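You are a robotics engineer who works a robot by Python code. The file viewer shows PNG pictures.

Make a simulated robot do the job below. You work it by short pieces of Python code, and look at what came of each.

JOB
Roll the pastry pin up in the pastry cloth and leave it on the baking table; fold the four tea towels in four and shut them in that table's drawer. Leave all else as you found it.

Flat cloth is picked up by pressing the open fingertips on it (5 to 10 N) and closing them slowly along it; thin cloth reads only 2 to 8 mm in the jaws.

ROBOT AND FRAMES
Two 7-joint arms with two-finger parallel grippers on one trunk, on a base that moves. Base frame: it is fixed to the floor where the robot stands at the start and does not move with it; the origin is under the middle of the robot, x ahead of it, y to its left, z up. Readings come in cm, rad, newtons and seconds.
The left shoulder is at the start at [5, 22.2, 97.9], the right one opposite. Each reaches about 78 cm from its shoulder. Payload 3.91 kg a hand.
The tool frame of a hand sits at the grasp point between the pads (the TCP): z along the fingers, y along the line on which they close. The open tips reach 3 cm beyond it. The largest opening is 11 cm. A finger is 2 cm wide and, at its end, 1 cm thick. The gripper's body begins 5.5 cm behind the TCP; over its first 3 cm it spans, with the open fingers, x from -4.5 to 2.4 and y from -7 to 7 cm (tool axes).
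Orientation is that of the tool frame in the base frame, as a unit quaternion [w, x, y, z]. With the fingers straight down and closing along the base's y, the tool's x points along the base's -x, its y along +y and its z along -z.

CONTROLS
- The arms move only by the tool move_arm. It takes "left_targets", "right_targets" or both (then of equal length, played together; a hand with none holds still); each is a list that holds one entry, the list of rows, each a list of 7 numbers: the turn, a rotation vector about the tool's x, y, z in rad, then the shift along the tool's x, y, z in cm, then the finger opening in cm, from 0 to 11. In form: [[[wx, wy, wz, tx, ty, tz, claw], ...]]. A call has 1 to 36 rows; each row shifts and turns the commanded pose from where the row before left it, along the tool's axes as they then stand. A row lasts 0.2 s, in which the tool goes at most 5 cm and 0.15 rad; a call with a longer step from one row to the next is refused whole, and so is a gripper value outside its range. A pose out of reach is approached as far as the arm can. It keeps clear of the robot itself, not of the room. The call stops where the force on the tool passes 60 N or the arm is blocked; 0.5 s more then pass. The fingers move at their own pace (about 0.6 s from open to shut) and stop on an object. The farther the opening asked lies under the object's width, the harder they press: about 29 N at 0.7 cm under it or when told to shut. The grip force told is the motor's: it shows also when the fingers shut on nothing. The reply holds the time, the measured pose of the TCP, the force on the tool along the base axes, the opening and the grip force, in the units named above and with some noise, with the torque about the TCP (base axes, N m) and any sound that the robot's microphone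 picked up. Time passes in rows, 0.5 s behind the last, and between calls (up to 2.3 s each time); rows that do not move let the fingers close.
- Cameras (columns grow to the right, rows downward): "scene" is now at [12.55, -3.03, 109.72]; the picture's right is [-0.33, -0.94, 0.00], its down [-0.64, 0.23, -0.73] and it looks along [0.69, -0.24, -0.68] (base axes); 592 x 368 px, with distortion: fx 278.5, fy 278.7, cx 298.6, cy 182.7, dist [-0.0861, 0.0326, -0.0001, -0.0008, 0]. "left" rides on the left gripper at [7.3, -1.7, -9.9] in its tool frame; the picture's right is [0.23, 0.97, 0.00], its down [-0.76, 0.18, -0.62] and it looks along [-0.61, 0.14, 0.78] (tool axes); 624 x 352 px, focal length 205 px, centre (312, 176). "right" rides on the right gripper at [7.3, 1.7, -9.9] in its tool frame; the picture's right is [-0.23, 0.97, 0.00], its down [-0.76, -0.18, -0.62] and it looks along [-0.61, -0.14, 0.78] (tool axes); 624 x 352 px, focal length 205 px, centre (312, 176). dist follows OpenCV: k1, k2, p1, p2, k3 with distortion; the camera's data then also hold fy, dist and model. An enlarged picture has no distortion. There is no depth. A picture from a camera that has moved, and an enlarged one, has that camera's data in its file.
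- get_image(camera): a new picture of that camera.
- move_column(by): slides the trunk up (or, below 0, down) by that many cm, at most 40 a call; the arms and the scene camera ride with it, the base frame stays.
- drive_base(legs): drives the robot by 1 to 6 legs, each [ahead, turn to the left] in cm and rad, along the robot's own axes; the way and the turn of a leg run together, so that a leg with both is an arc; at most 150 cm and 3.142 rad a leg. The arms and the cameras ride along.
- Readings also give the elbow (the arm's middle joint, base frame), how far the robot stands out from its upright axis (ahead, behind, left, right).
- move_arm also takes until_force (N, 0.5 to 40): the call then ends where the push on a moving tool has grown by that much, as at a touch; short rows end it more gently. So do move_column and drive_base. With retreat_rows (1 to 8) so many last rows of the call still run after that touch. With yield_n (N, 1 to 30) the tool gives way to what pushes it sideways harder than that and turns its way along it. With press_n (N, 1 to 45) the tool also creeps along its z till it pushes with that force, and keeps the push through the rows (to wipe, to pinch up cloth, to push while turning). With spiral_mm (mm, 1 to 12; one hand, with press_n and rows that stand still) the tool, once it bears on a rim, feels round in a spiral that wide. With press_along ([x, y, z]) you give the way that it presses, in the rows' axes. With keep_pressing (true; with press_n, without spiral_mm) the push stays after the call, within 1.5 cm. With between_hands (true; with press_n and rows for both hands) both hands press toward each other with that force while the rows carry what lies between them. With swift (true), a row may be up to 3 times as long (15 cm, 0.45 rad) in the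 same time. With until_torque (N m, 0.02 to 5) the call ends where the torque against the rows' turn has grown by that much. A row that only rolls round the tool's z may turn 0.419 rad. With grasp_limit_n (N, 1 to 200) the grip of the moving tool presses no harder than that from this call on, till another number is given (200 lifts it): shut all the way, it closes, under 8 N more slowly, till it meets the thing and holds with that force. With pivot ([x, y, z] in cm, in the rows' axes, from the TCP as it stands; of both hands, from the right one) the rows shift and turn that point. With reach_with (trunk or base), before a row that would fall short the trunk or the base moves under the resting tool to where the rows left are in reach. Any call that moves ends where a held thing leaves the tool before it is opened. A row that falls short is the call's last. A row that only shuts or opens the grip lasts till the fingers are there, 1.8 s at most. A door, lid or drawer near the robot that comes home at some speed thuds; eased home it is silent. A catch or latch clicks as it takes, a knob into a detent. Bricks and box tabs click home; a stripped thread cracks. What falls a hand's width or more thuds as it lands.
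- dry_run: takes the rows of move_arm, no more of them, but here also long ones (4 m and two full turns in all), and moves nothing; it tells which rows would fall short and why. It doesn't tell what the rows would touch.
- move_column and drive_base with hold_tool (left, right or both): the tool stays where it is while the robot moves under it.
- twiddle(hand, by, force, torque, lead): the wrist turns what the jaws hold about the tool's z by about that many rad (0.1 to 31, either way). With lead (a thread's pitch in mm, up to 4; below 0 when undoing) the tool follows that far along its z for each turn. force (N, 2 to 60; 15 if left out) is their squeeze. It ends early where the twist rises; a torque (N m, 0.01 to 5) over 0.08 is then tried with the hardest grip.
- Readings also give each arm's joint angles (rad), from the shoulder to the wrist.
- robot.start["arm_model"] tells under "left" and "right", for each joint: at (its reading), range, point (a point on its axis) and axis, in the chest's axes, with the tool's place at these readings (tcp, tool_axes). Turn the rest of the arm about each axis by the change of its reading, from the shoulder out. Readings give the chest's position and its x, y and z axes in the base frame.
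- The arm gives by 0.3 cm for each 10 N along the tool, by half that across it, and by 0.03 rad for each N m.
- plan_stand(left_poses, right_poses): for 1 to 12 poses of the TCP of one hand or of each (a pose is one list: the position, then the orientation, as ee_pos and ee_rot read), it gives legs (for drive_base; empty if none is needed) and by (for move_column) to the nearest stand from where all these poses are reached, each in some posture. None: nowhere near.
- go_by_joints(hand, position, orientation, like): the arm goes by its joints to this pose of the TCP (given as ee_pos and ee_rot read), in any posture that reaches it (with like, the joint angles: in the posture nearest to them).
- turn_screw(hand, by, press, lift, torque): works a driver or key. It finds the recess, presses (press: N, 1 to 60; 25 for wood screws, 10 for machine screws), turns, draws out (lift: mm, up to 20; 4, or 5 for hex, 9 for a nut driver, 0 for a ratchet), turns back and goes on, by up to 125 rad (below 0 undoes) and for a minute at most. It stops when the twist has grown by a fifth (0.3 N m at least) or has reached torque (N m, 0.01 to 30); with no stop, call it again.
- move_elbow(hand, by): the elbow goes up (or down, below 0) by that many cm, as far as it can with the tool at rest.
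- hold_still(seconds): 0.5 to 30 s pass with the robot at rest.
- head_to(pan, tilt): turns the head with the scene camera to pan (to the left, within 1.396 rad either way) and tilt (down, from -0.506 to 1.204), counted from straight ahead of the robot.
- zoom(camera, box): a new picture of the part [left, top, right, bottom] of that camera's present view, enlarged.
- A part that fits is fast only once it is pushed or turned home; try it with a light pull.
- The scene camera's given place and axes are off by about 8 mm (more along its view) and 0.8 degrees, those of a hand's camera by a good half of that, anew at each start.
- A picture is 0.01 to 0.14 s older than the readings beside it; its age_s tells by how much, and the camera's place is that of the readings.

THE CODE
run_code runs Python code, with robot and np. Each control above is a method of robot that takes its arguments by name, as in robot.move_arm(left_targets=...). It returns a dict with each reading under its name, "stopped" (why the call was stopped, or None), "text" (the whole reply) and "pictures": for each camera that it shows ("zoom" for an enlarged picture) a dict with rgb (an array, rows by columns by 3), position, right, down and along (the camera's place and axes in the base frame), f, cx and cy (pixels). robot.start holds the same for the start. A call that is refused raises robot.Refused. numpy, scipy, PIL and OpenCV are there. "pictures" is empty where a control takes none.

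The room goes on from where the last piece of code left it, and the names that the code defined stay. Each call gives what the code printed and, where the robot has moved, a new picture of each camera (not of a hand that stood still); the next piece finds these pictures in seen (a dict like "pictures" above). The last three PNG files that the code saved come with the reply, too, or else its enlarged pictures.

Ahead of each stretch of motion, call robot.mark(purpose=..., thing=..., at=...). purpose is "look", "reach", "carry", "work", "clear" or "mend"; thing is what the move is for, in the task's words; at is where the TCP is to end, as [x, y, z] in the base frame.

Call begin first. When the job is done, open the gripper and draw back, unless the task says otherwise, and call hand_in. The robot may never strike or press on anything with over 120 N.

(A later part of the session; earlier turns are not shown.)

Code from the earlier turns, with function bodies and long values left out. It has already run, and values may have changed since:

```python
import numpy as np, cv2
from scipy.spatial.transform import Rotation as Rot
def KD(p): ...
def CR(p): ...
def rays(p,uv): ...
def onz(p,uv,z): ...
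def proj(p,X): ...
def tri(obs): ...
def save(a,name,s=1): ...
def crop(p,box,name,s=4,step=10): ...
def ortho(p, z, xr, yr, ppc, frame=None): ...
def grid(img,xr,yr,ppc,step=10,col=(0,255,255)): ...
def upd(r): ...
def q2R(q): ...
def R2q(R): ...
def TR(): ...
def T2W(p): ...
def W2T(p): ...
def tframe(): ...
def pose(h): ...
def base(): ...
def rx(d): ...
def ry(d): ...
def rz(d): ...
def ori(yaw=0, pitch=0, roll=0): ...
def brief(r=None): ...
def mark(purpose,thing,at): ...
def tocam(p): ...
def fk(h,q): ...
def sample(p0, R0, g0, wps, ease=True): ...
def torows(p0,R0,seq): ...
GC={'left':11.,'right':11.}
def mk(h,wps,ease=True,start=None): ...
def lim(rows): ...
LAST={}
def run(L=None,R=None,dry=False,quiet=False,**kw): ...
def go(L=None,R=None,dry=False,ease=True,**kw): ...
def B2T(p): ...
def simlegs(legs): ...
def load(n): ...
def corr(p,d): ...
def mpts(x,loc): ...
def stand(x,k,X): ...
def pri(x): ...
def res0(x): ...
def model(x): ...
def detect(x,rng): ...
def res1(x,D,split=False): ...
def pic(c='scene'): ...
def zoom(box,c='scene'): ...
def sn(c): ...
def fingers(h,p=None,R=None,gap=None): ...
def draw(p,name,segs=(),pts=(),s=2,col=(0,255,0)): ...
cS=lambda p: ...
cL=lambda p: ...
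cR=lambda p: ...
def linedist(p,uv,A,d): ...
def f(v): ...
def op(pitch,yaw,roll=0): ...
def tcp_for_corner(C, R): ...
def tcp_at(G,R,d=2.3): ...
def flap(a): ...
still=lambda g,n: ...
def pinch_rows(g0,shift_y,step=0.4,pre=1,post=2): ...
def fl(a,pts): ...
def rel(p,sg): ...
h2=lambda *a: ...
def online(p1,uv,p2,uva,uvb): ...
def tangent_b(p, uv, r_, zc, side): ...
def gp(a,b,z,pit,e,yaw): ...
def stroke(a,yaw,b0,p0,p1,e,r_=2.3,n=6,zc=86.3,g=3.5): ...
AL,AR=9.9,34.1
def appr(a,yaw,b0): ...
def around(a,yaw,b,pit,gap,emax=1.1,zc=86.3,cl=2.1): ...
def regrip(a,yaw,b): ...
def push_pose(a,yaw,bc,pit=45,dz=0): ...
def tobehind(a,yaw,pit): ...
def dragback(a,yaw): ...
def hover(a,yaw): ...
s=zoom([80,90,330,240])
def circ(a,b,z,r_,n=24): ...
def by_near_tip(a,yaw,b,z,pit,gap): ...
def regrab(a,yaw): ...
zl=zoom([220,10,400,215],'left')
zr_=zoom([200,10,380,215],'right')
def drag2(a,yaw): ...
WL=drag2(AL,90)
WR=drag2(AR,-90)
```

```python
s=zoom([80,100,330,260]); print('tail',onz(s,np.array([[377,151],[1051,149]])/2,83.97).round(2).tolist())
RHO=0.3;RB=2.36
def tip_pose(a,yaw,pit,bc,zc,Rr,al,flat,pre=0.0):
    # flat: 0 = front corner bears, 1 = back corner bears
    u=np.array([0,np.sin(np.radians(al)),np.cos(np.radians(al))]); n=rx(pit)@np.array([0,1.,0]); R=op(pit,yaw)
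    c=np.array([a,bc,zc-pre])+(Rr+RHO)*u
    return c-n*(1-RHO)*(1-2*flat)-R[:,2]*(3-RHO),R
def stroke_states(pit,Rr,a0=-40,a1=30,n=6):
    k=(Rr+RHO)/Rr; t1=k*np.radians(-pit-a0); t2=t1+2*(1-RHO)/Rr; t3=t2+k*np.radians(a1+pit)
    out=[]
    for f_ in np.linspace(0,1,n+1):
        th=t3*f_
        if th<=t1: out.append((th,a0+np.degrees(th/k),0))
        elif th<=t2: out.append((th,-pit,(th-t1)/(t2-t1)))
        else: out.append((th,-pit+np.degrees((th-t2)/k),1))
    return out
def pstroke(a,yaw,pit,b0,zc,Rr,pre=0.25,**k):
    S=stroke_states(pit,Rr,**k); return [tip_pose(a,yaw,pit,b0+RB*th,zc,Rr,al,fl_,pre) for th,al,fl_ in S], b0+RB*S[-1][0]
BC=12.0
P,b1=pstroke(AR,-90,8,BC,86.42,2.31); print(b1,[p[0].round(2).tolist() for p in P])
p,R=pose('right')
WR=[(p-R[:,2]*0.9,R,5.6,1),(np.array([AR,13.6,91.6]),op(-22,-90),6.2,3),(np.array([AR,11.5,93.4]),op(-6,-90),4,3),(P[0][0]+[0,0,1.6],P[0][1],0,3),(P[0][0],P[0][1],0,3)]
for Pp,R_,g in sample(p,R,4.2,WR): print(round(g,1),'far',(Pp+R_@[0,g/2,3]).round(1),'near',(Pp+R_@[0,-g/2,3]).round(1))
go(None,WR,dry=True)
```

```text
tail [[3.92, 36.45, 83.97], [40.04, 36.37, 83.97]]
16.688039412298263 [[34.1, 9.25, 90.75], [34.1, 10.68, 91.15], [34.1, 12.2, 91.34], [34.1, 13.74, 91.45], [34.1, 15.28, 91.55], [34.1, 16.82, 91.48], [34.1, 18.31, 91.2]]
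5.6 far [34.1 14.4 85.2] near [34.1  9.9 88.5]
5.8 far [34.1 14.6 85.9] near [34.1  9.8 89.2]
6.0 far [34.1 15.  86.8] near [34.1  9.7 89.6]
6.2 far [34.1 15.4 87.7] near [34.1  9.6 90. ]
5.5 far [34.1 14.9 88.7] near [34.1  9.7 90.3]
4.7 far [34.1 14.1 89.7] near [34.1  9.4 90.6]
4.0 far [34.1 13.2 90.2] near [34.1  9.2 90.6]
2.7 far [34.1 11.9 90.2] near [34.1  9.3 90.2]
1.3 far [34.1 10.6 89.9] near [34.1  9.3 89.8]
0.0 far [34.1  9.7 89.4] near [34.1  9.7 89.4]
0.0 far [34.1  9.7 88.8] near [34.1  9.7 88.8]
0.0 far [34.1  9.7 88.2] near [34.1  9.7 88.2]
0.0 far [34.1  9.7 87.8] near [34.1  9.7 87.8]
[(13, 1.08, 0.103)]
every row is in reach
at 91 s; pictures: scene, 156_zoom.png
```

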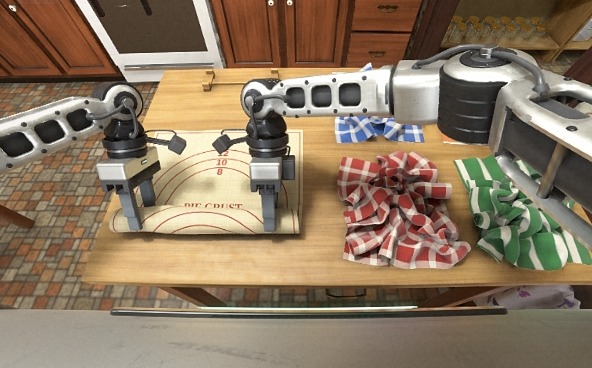

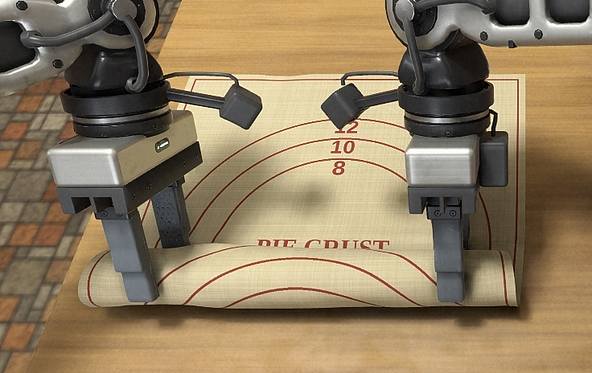

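```python
mark('work','pastry pin in the pastry cloth',P[0][0])
r=go(None,WR)
draw(pic('right'),'b.png',fingers('right')); draw(zoom([80,120,330,280]),'c.png')
```

```text
stopped=None right joints allow a turn about the tool's z of: [3.142, -3.491] | stops so far: 1, the hardest at 64 N
l p=[9.9, 13.4, 88.5] z=[-0.0, -0.59, -0.81] y=[0.01, -0.81, 0.59] gap=4.62 gf=16.2 F=[1.1, -0.2, -0.6] q=[0.89, 0.92, -1.26, 1.56, -1.61, 1.84, -0.93] el=[-5.0, 1.0, 112.0]
r p=[34.1, 9.1, 90.8] z=[0.0, 0.14, -0.99] y=[-0.0, 0.99, 0.14] gap=0.00 gf=19.9 F=[2.2, -3.5, 2.0] q=[1.57, -0.07, -2.05, 1.88, -1.87, 1.18, 0.48] el=[58.0, 15.0, 122.0]
base=[39.984, -19.532, -0.003] chestz=123.6 t=93.7 out=[50.0, 29.0, 51.0, 29.0]
at 94 s; pictures: scene, right, b.png, c.png
```

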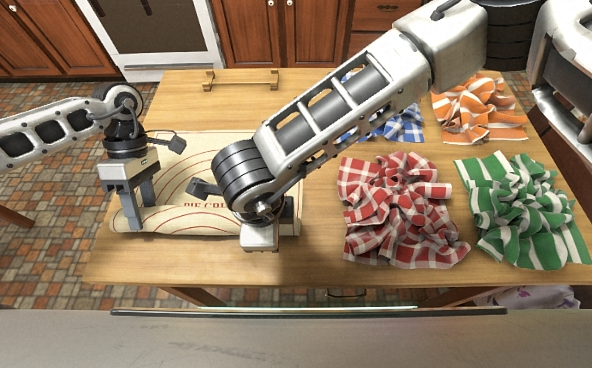

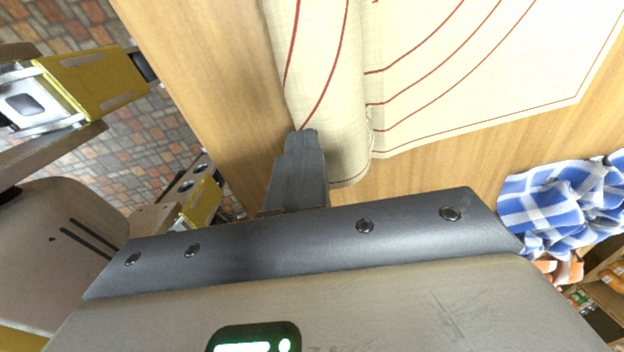

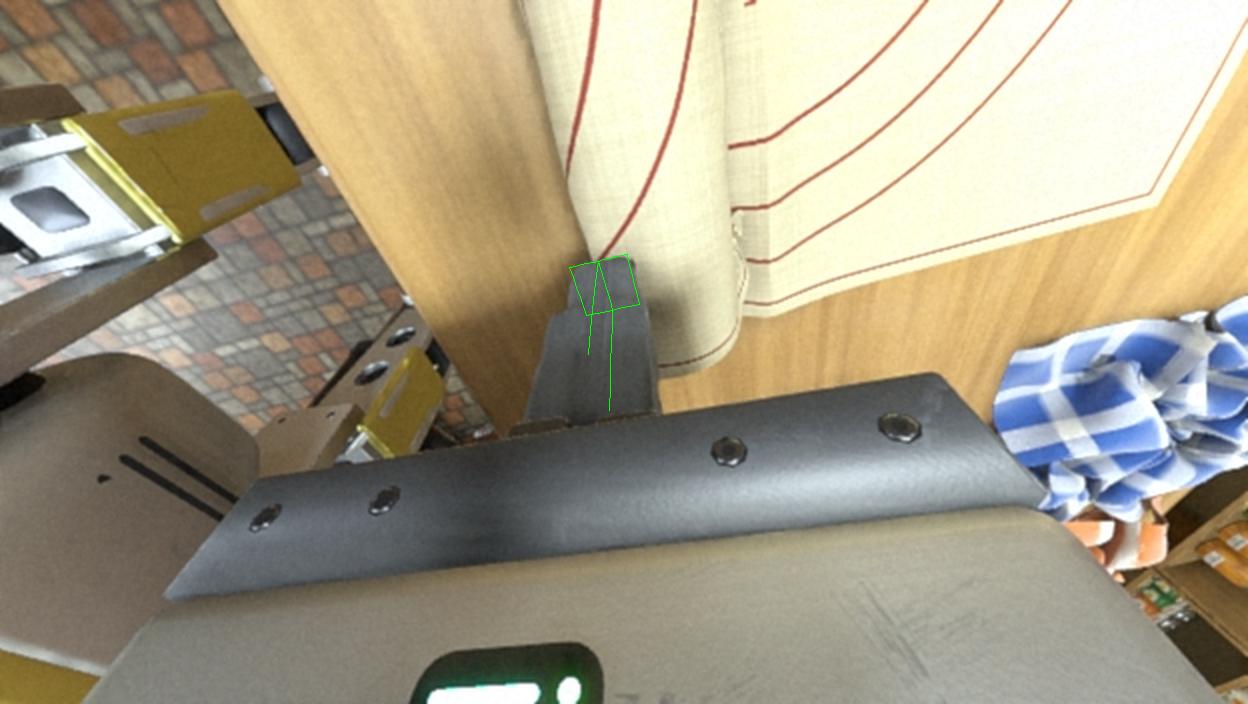

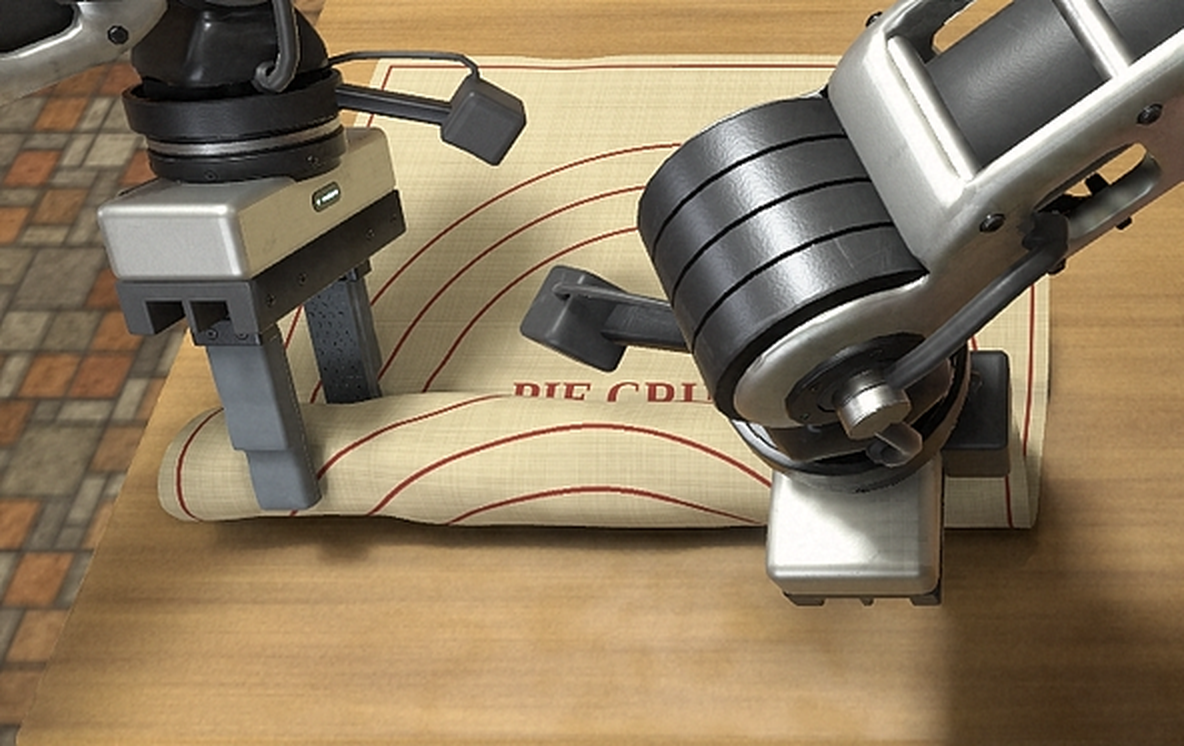

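```python
P,b1=pstroke(AR,-90,8,11.9,86.38,2.31,n=7)
Q,b2=pstroke(AL,90,8,b1,86.42,2.31,n=7)
p,R=pose('left')
WL=[(p-R[:,2]*0.9,R,5.6,1),(np.array([AL,13.8,91.8]),op(-22,90),6.2,3),(np.array([AL,13.8,94.0]),op(-8,90),4,3),(Q[0][0]+[0,0,2.4],Q[0][1],0,4)]
WR=[(P[0][0],P[0][1],0,4)]+[(p_,R_,0,1) for p_,R_ in P[1:]]
go(WL,WR,dry=True)
mark('work','pastry pin in the pastry cloth',P[-1][0])
r=go(WL,WR)
draw(pic('left'),'a.png'); draw(pic('right'),'b.png')
def outline(b,zc,r_,p):
    o=p['position']; an=np.arctan2(o[2]-zc,o[1]-b); return [(np.array([4,b+r_*np.cos(an+s_),zc+r_*np.sin(an+s_)]),np.array([40,b+r_*np.cos(an+s_),zc+r_*np.sin(an+s_)])) for s_ in(np.pi/2,-np.pi/2)]
s=zoom([80,110,330,270]); draw(s,'c.png',outline(b1,86.42,2.35,s))
```

```text
[(11, 0.92, 0.102), (11, 1.32, 0.001)]
every row is in reach
stopped=None left joints allow a turn about the tool's z of: [2.269, -3.665] | right joints allow a turn about the tool's z of: [3.491, -3.142] | stops so far: 1, the hardest at 64 N
l p=[9.9, 13.8, 93.0] z=[0.01, 0.14, -0.99] y=[-0.0, -0.99, -0.14] gap=0.00 gf=21.5 F=[-1.8, -0.7, 2.1] q=[0.83, 1.35, -1.22, 2.24, -2.04, 1.29, -0.65] el=[-11.0, -8.0, 118.0]
r p=[34.0, 18.5, 91.6] z=[-0.01, 0.14, -0.99] y=[0.0, 0.99, 0.14] gap=0.00 gf=20.3 F=[-0.6, -0.9, 13.4] q=[1.6, -0.0, -2.03, 1.63, -1.73, 1.12, 0.13] el=[60.0, 15.0, 123.0]
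base=[39.994, -19.529, -0.003] chestz=123.2 t=96.4 out=[43.0, 29.0, 57.0, 29.0]
at 96 s; pictures: scene, right, left, a.png, b.png, c.png
```

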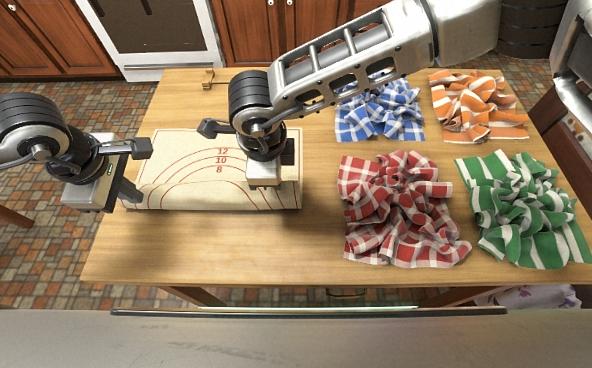

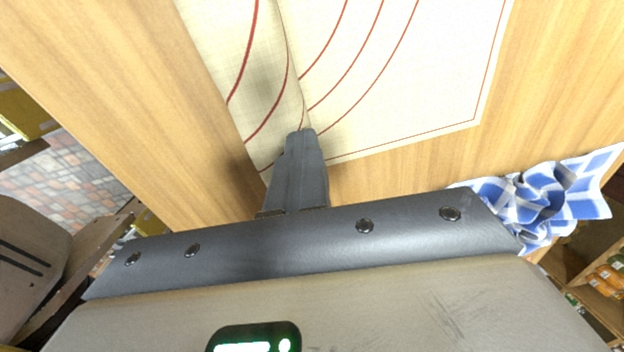

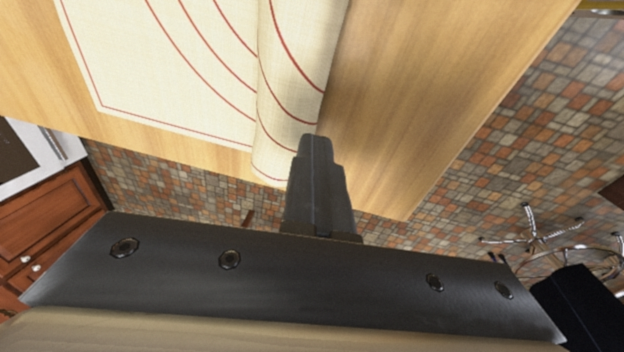

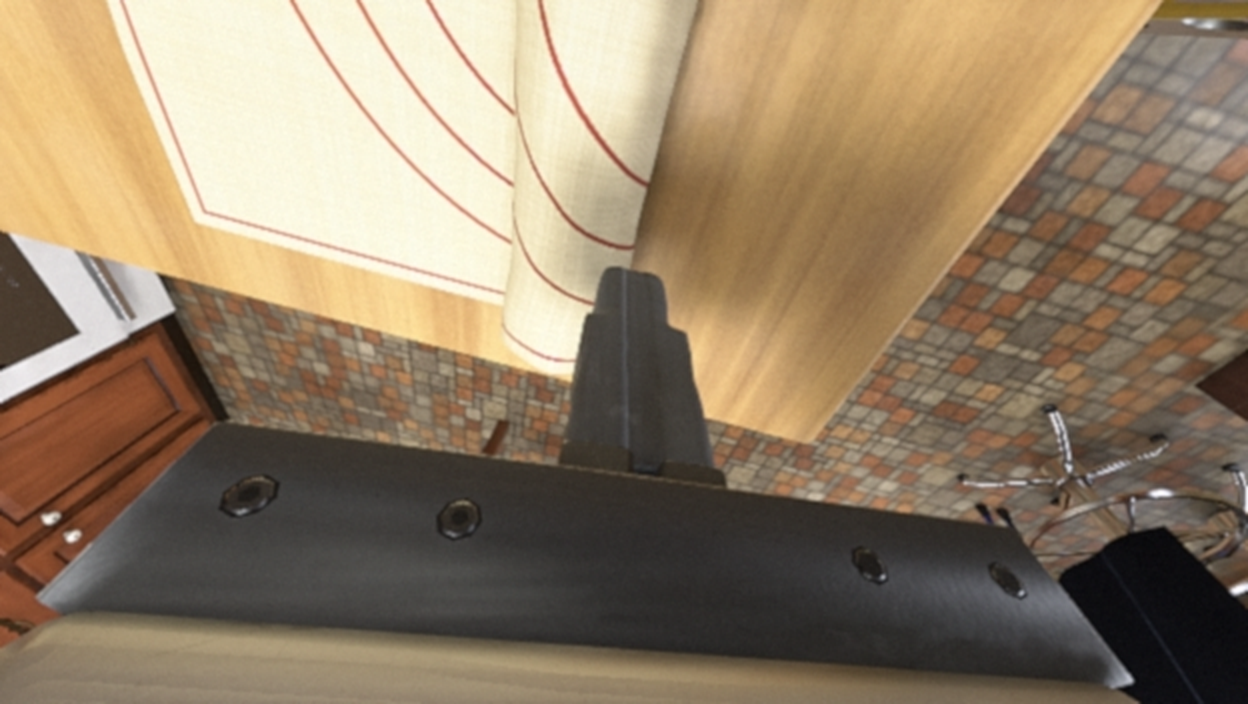

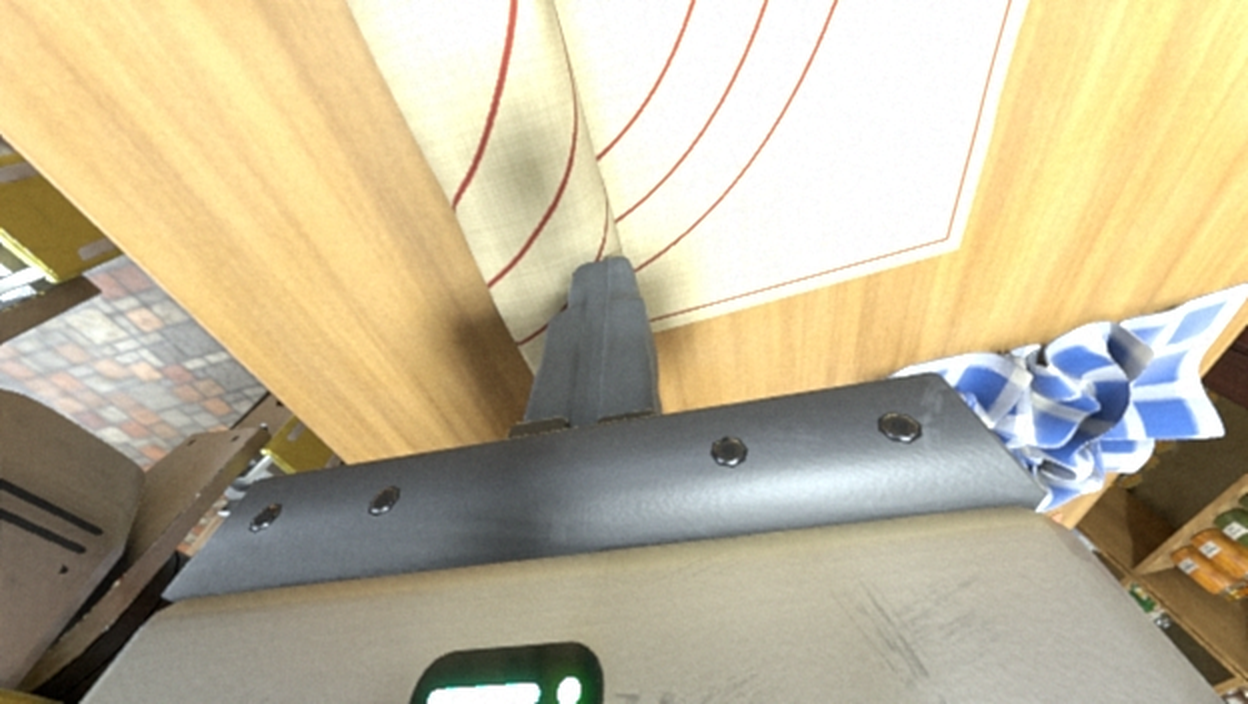

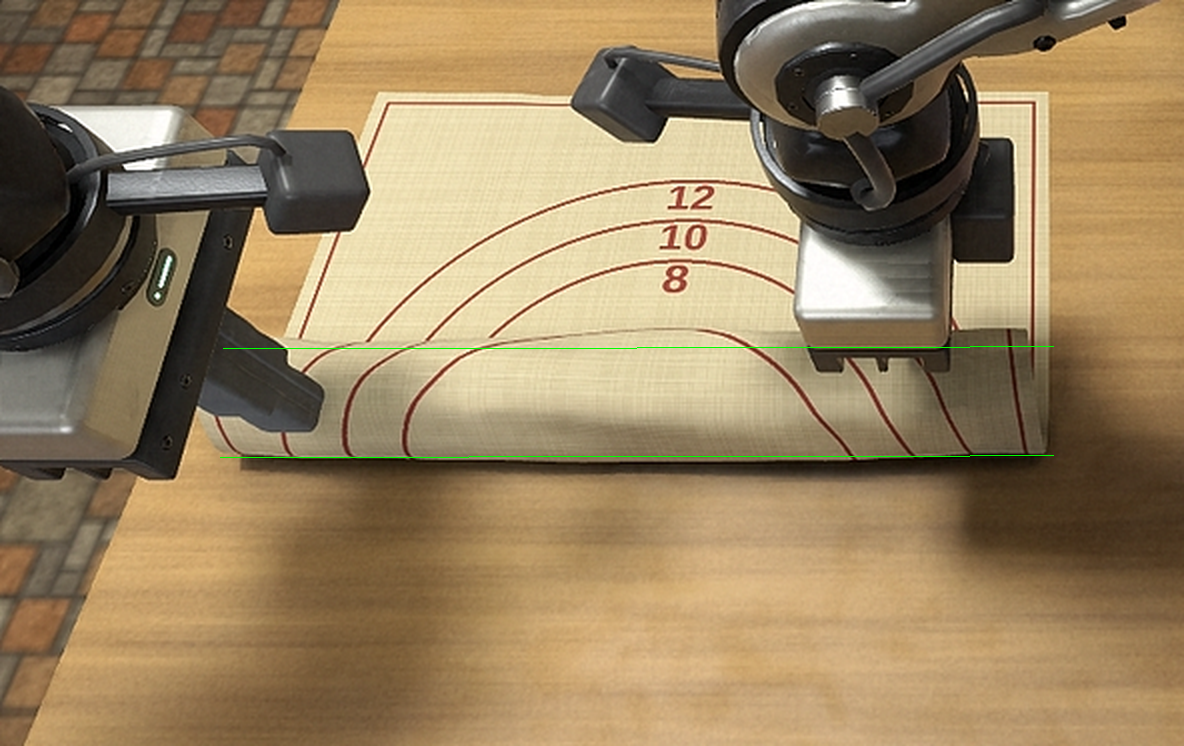

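```python
AH={'left':(AL,90),'right':(AR,-90)}
def handover(h,b0,zc,Rr,pit,pit_next,n=6,pre=0.25,**k):
    o='left' if h=='right' else 'right'
    P,b1=pstroke(*AH[h],pit,b0,zc,Rr,pre,n=n,**k); Q,_=pstroke(*AH[o],pit_next,b1,zc,Rr)
    po,Ro=pose(o)
    A=[(P[0][0],P[0][1],0,2),(P[0][0],P[0][1],0,1)]+[(p_,R_,0,1) for p_,R_ in P[1:]]
    B=[(po-[0,0,0.15],Ro,0,2),(po+[0,0,1.2],Ro,0,1),(po+[0,0,2.2],Ro,0,2),(Q[0][0]+[0,0,2.4],Q[0][1],0,n-2)]
    mark('work','pastry pin in the pastry cloth',P[-1][0])
    r=go(*((A,B) if h=='left' else (B,A)))
    print('aim',P[-1][0].round(2),'roll at',round(b1,2)); return b1
b=handover('left',16.8,86.45,2.33,8,10)
s=zoom([80,90,330,250]); draw(s,'c.png',outline(b,86.45,2.4,s))
```

```text
stopped=None left joints allow a turn about the tool's z of: [2.269, -4.538] | right joints allow a turn about the tool's z of: [3.491, -3.142] | stops so far: 1, the hardest at 64 N
l p=[9.9, 23.2, 91.5] z=[-0.0, 0.14, -0.99] y=[0.0, -0.99, -0.14] gap=0.00 gf=21.4 F=[-1.8, 0.7, 3.8] q=[0.92, 1.09, -1.21, 1.86, -2.02, 1.34, -0.81] el=[-8.0, -2.0, 115.0]
r p=[34.2, 18.4, 92.5] z=[0.01, 0.17, -0.99] y=[-0.0, 0.99, 0.17] gap=0.00 gf=19.8 F=[-0.1, -2.1, 1.1] q=[1.62, -0.01, -2.03, 1.66, -1.74, 1.13, 0.16] el=[60.0, 15.0, 124.0]
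base=[39.984, -19.532, -0.003] chestz=123.6 t=98.7 out=[47.0, 29.0, 54.0, 29.0]
aim [ 9.9  23.1  91.25] roll at 21.47
at 99 s; pictures: scene, right, left, c.png
```

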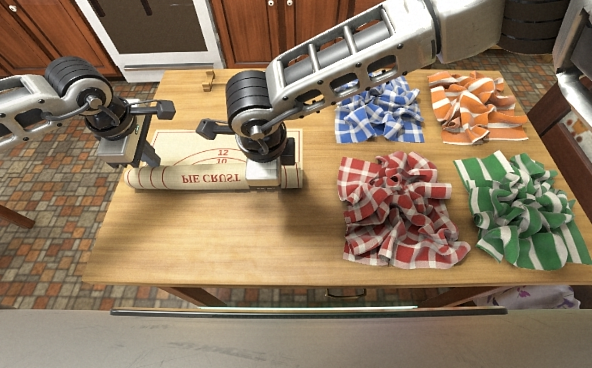

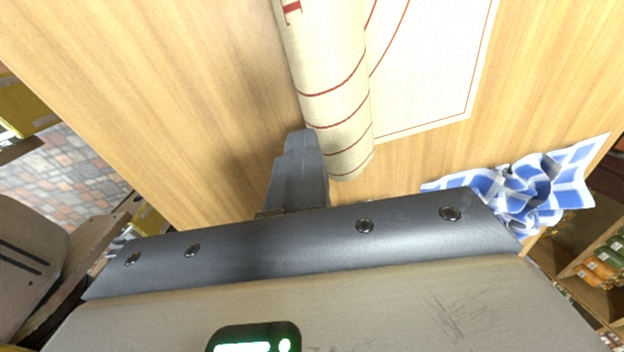

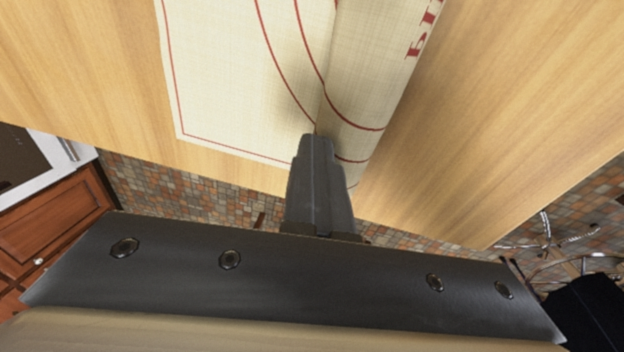

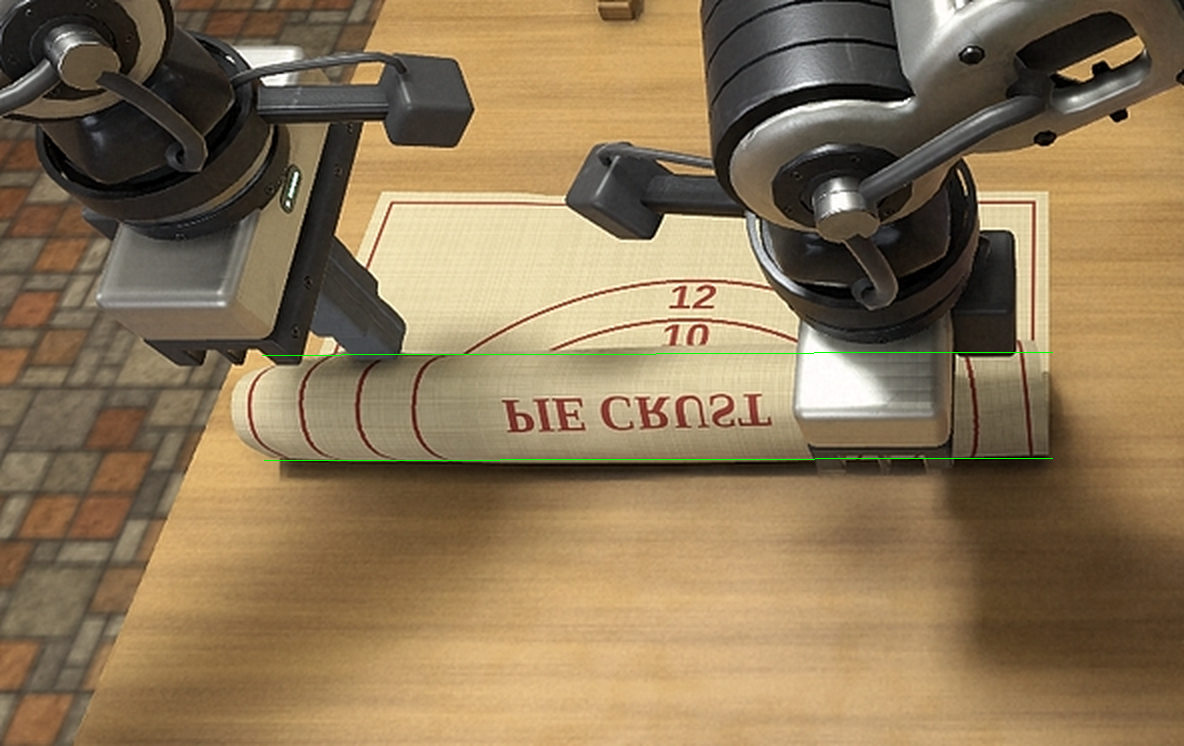

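```python
CMD={'left':(np.array([9.9,23.1,91.25]),op(8,90)),'right':None}
def cpose(h): return CMD[h] if CMD.get(h) is not None else pose(h)
def mk(h,wps,ease=True,start=None):
    p,R=cpose(h) if start is None else start
    return torows(p,R,sample(p,R,GC[h],wps,ease))
def integ(p,R,rows):
    for r_ in rows: p=p+R@np.array(r_[3:6]); R=R@Rot.from_rotvec(r_[:3]).as_matrix()
    return p,R
def run(L=None,R=None,dry=False,quiet=False,touch=(),**kw):
    a={}
    if L is not None: a['left_targets']=[L]
    if R is not None: a['right_targets']=[R]
    if dry:
        print([lim(x[0]) for x in a.values()]); r=robot.dry_run(**a); print(r['text']); return r
    end={h:integ(*cpose(h),rows) for h,rows in(('left',L),('right',R)) if rows is not None}
    r=upd(robot.move_arm(**a,**kw))
    for h,rows in(('left',L),('right',R)):
        if rows is None: continue
        GC[h]=rows[-1][6]; CMD[h]=end[h] if (h in touch and r['stopped'] is None) else None
    LAST['r']=r
    if not quiet: brief(r)
    return r
def handover(h,b0,zc,Rr,pit,pit_next,n=6,pre=0.25,**k):
    o='left' if h=='right' else 'right'
    P,b1=pstroke(*AH[h],pit,b0,zc,Rr,pre,n=n,**k); Q,_=pstroke(*AH[o],pit_next,b1,zc,Rr)
    po,Ro=cpose(o)
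    A=[(P[0][0],P[0][1],0,2),(P[0][0],P[0][1],0,1)]+[(p_,R_,0,1) for p_,R_ in P[1:]]
    B=[(po,Ro,0,2),(po+[0,0,1.4],Ro,0,1),(po+[0,0,2.4],Ro,0,2),(Q[0][0]+[0,0,2.4],Q[0][1],0,n-2)]
    mark('work','pastry pin in the pastry cloth',P[-1][0])
    r=go(*((A,B) if h=='left' else (B,A)),touch=(h,))
    print('aim',P[-1][0].round(2),'roll at',round(b1,2)); return b1
b=handover('right',21.55,86.42,2.4,10,8)
s=zoom([80,80,330,240]); draw(s,'c.png',outline(b,86.45,2.45,s))
```

```text
stopped=None left joints allow a turn about the tool's z of: [2.269, -4.363] | right joints allow a turn about the tool's z of: [3.142, -2.793] | stops so far: 1, the hardest at 64 N
l p=[9.9, 23.3, 93.3] z=[-0.0, 0.14, -0.99] y=[0.0, -0.99, -0.14] gap=0.00 gf=21.5 F=[-1.2, -1.9, 0.3] q=[0.95, 1.1, -1.19, 1.88, -1.99, 1.38, -0.81] el=[-8.0, -2.0, 115.0]
r p=[34.1, 27.9, 91.6] z=[-0.0, 0.17, -0.98] y=[-0.0, 0.98, 0.17] gap=0.00 gf=19.9 F=[-0.5, -0.8, 6.4] q=[1.54, -0.04, -2.0, 1.26, -1.65, 1.11, -0.2] el=[59.0, 15.0, 122.0]
base=[39.984, -19.532, -0.003] chestz=123.6 t=101.0 out=[52.0, 29.0, 55.0, 29.0]
aim [34.1  27.74 91.29] roll at 26.17
at 101 s; pictures: scene, right, left, c.png
```

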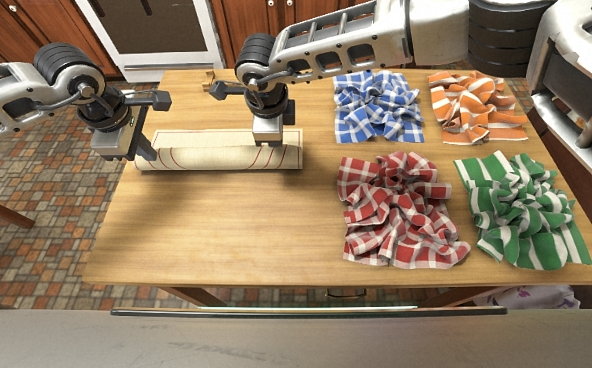

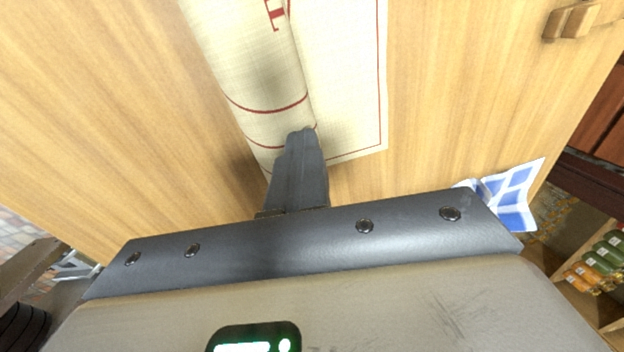

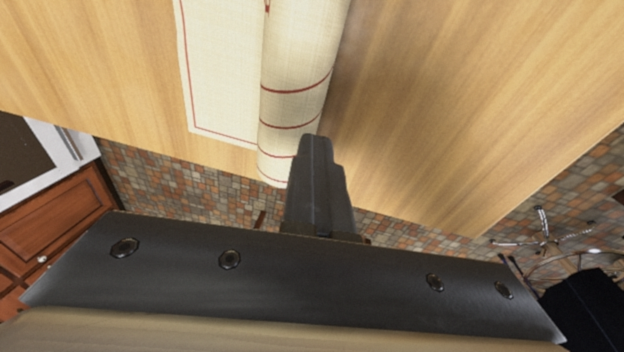

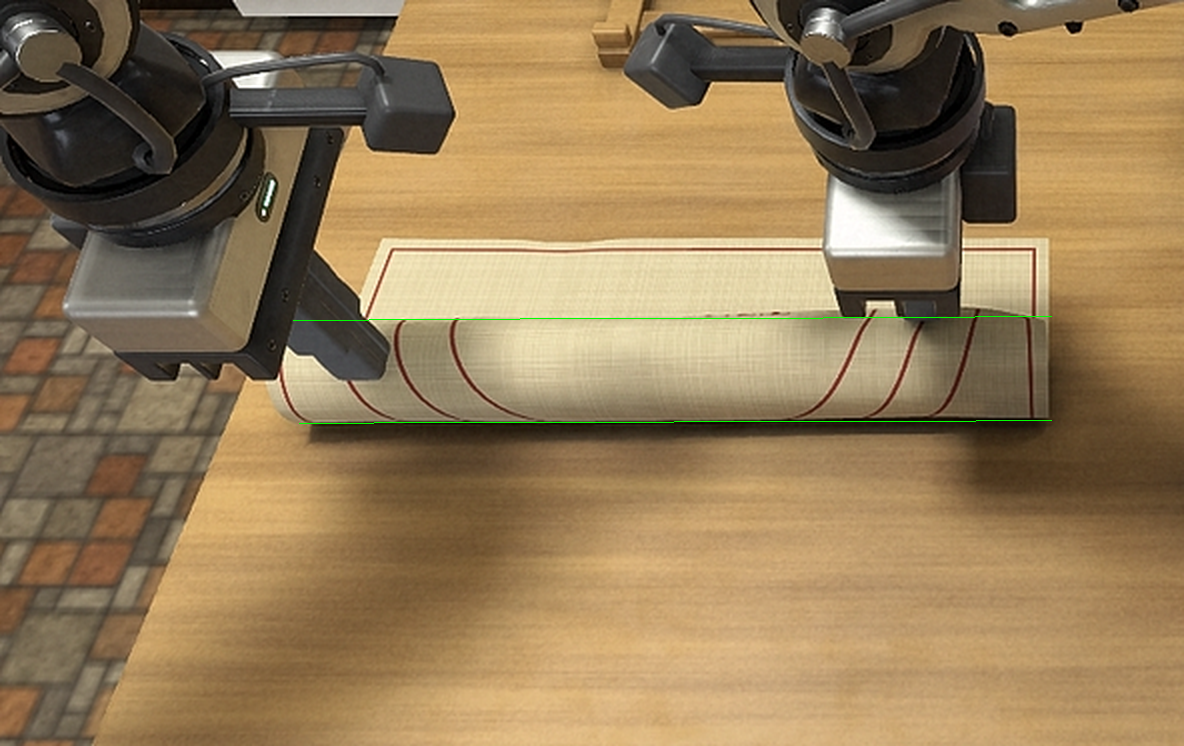

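```python
b=handover('left',26.2,86.52,2.42,8,22)
s=zoom([80,70,330,230]); draw(s,'c.png',outline(b,86.55,2.45,s))
print([tangent_b(pic('right'),u,2.45,86.55,-1) for u in[(300,100)]])
```

```text
stopped=None left joints allow a turn about the tool's z of: [1.92, -4.538] | right joints allow a turn about the tool's z of: [3.491, -3.142] | stops so far: 1, the hardest at 64 N
l p=[9.9, 32.6, 91.5] z=[0.0, 0.14, -0.99] y=[-0.0, -0.99, -0.14] gap=0.00 gf=20.6 F=[-2.4, -1.2, 3.4] q=[1.04, 0.83, -1.19, 1.42, -1.99, 1.37, -1.03] el=[-3.0, 4.0, 113.0]
r p=[34.0, 27.4, 93.0] z=[-0.0, 0.37, -0.93] y=[0.0, 0.93, 0.37] gap=0.00 gf=19.9 F=[0.6, -0.2, -1.2] q=[1.62, -0.04, -2.07, 1.46, -1.89, 1.07, 0.1] el=[59.0, 15.0, 124.0]
base=[39.984, -19.532, -0.003] chestz=123.6 t=103.7 out=[57.0, 29.0, 50.0, 29.0]
aim [ 9.9  32.48 91.4 ] roll at 30.81
[(32.5, 32.6)]
at 104 s; pictures: scene, right, left, c.png
```

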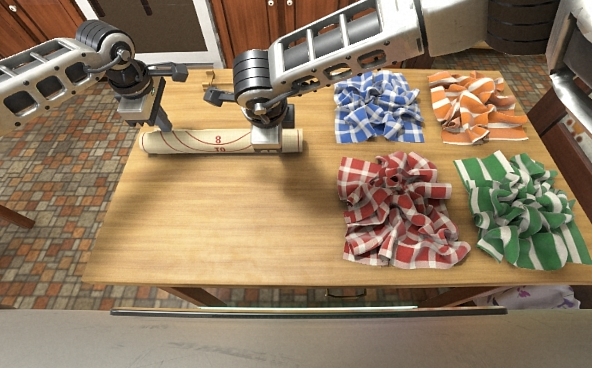

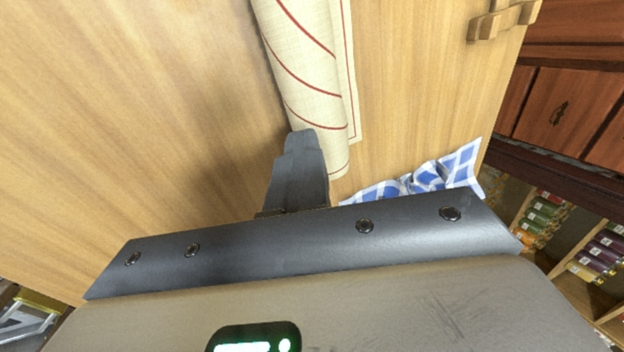

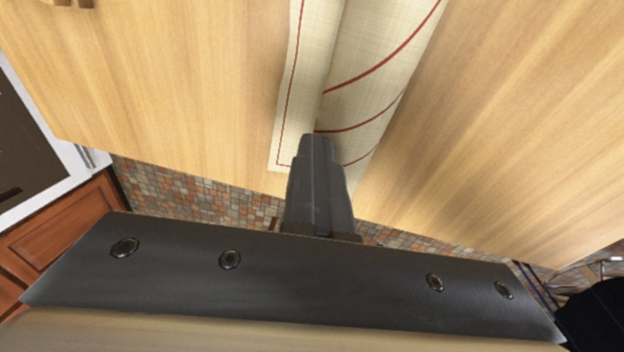

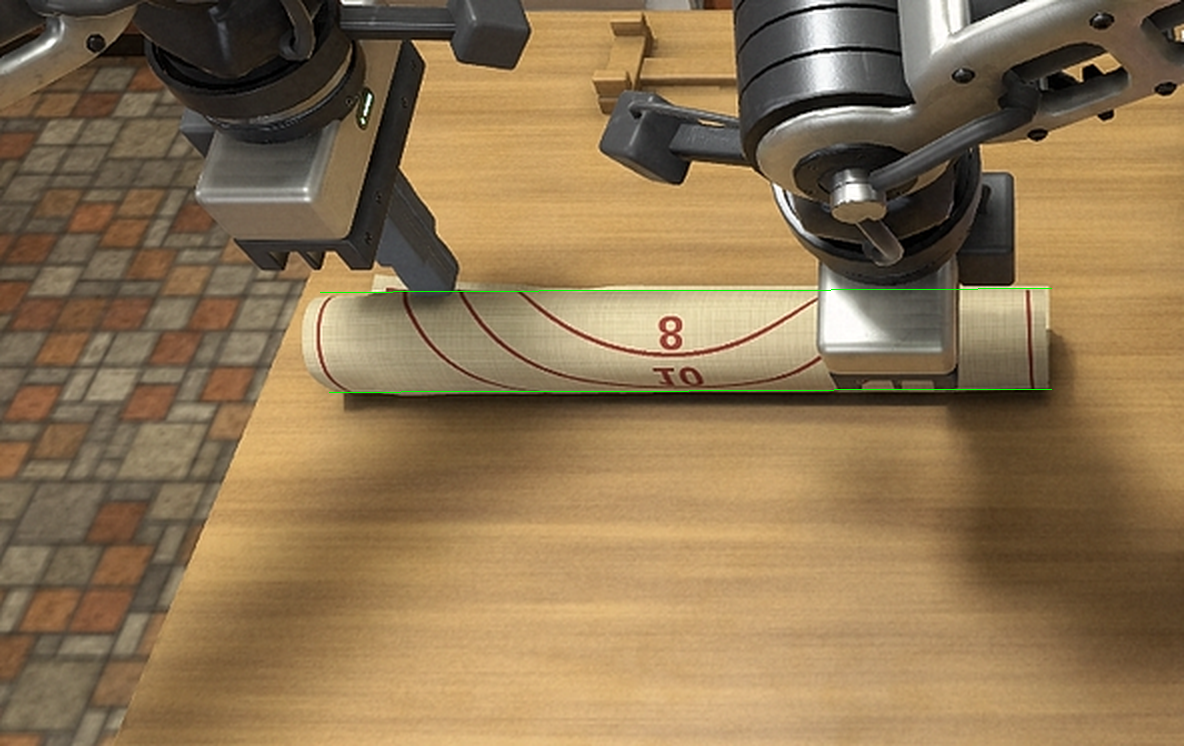

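```python
b=handover('right',30.88,86.52,2.45,22,8,a1=21)
s=zoom([100,70,330,200]); draw(s,'b.png',outline(b,86.55,2.5,s)); draw(pic('left'),'a.png')
```

```text
stopped=None left joints allow a turn about the tool's z of: [1.92, -4.538] | right joints allow a turn about the tool's z of: [3.316, -2.618] | stops so far: 1, the hardest at 64 N
l p=[9.9, 32.2, 93.3] z=[0.0, 0.14, -0.99] y=[-0.0, -0.99, -0.14] gap=0.00 gf=21.5 F=[-0.8, -1.4, 0.7] q=[1.06, 0.85, -1.18, 1.47, -1.97, 1.41, -1.01] el=[-4.0, 4.0, 114.0]
r p=[34.1, 35.8, 91.7] z=[0.0, 0.38, -0.93] y=[0.0, 0.93, 0.38] gap=0.00 gf=20.1 F=[2.9, -1.2, 3.2] q=[1.5, -0.12, -2.04, 1.0, -1.78, 1.01, -0.28] el=[57.0, 15.0, 121.0]
base=[39.984, -19.532, -0.003] chestz=123.6 t=105.9 out=[58.0, 29.0, 50.0, 29.0]
aim [34.1  35.67 91.6 ] roll at 35.05
at 106 s; pictures: scene, right, left, b.png, a.png
```

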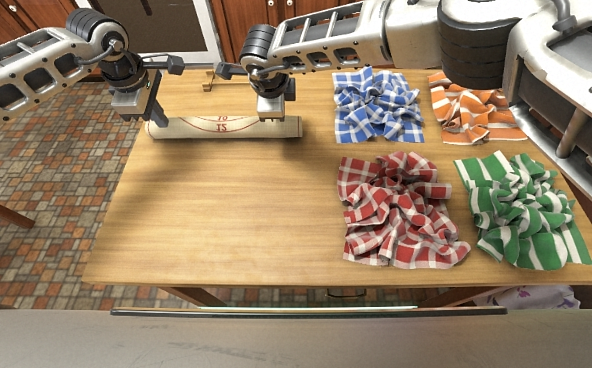

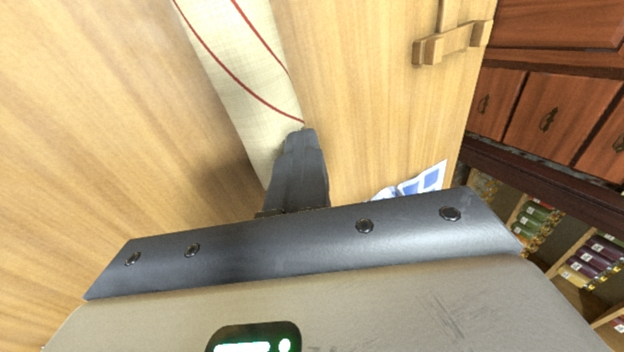

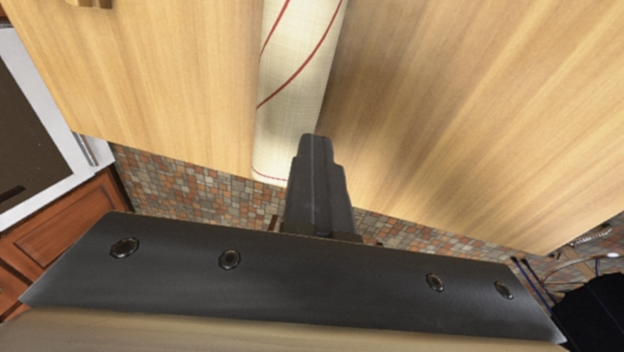

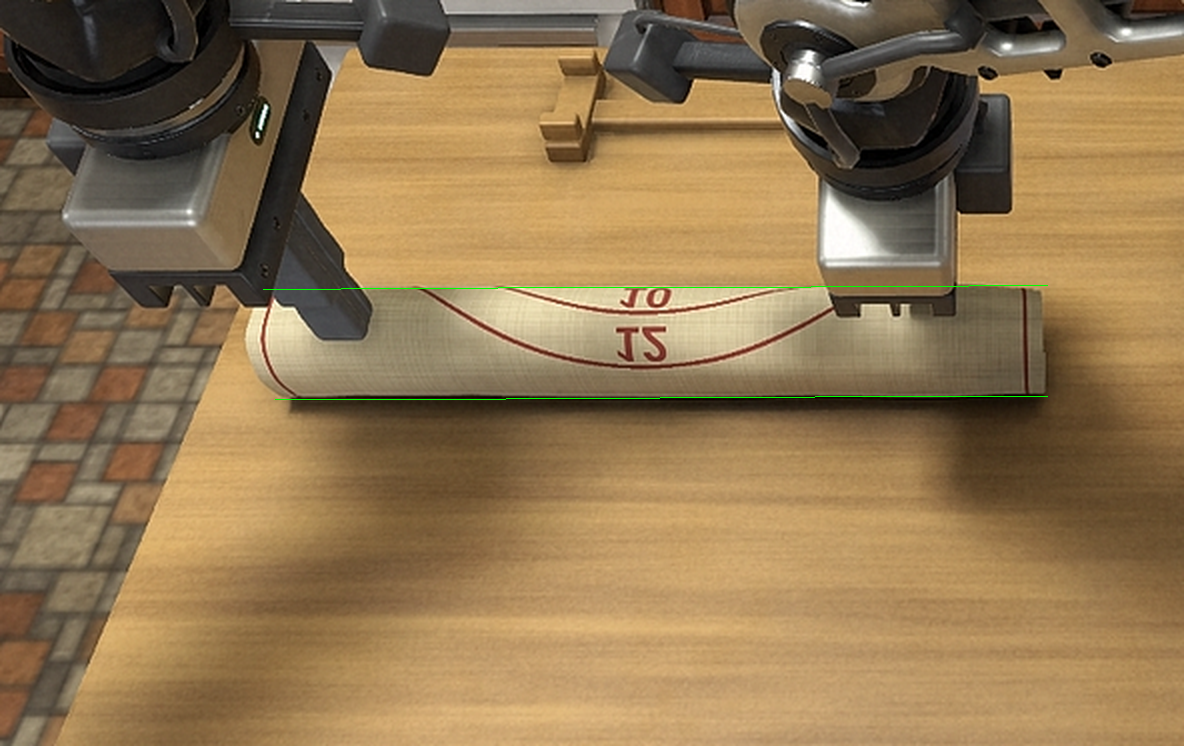

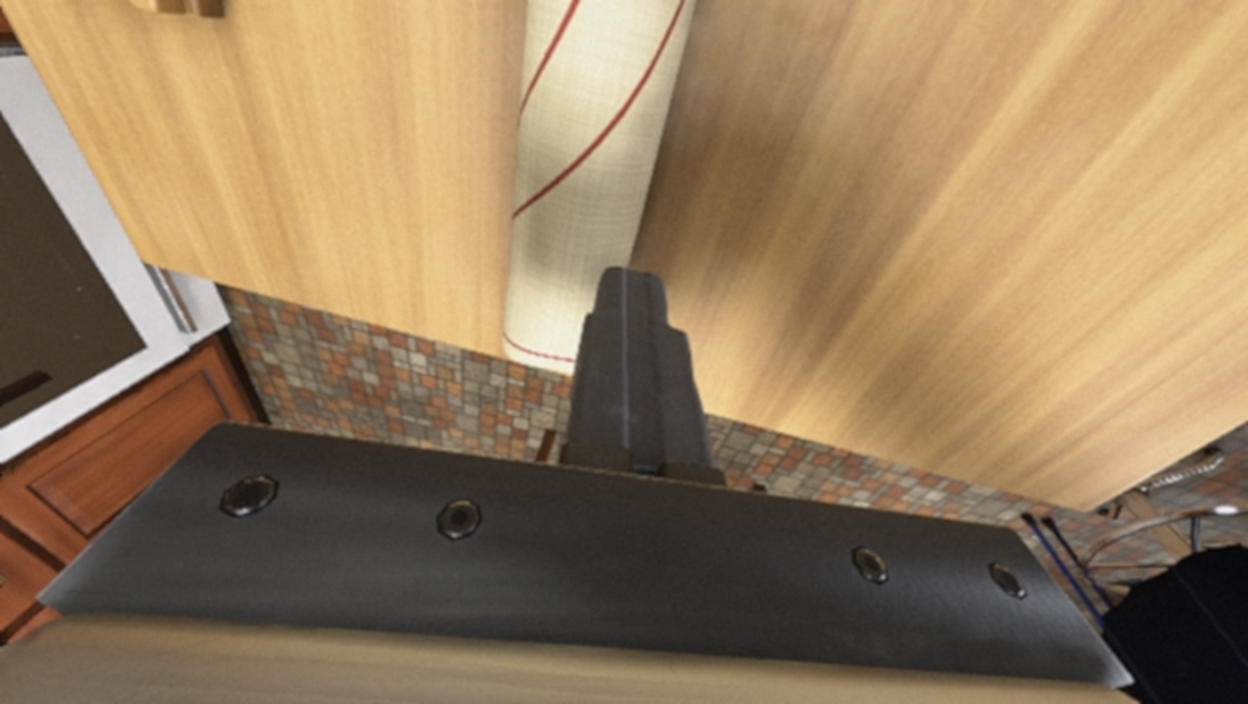

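```python
b0=35.07; S=[(0,-38,0),(0.2,-27.8,0),(0.4,-17.6,0),(0.587,-8,0),(0.78,-8,0.34)]
P=[tip_pose(AL,90,8,b0+2.42*th,86.52,2.45,al,f_,0.25) for th,al,f_ in S]
po,Ro=cpose('right')
A=[(P[0][0],P[0][1],0,2),(P[0][0],P[0][1],0,1)]+[(p_,R_,0,1) for p_,R_ in P[1:]]
B=[(po,Ro,0,2),(po+[0,0,1.4],Ro,0,1),(po+[0,-1.5,1.8],Ro,0,2),(np.array([AR,31.8,90.6]),Ro,0,2)]
mark('work','pastry pin in the pastry cloth',P[-1][0])
r=go(A,B,touch=('left',))
b=b0+2.42*.78
s=zoom([120,80,320,180]); draw(s,'b.png',outline(b,86.55,2.5,s)); draw(pic('right'),'a.png')
```

```text
stopped=None left joints allow a turn about the tool's z of: [1.92, -4.538] | right joints allow a turn about the tool's z of: [3.491, -2.967] | stops so far: 1, the hardest at 64 N
l p=[9.9, 36.0, 91.7] z=[0.0, 0.14, -0.99] y=[-0.0, -0.99, -0.14] gap=0.00 gf=21.6 F=[-1.3, -3.0, 1.3] q=[1.09, 0.73, -1.19, 1.23, -1.98, 1.37, -1.12] el=[-1.0, 7.0, 113.0]
r p=[34.1, 31.9, 90.6] z=[0.0, 0.38, -0.93] y=[-0.0, 0.93, 0.38] gap=0.00 gf=19.5 F=[1.5, -0.8, 0.4] q=[1.52, -0.08, -2.08, 1.21, -1.86, 1.01, -0.09] el=[58.0, 15.0, 121.0]
base=[39.984, -19.532, -0.003] chestz=123.6 t=107.7 out=[60.0, 29.0, 47.0, 29.0]
at 108 s; pictures: scene, right, left, b.png, a.png
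```

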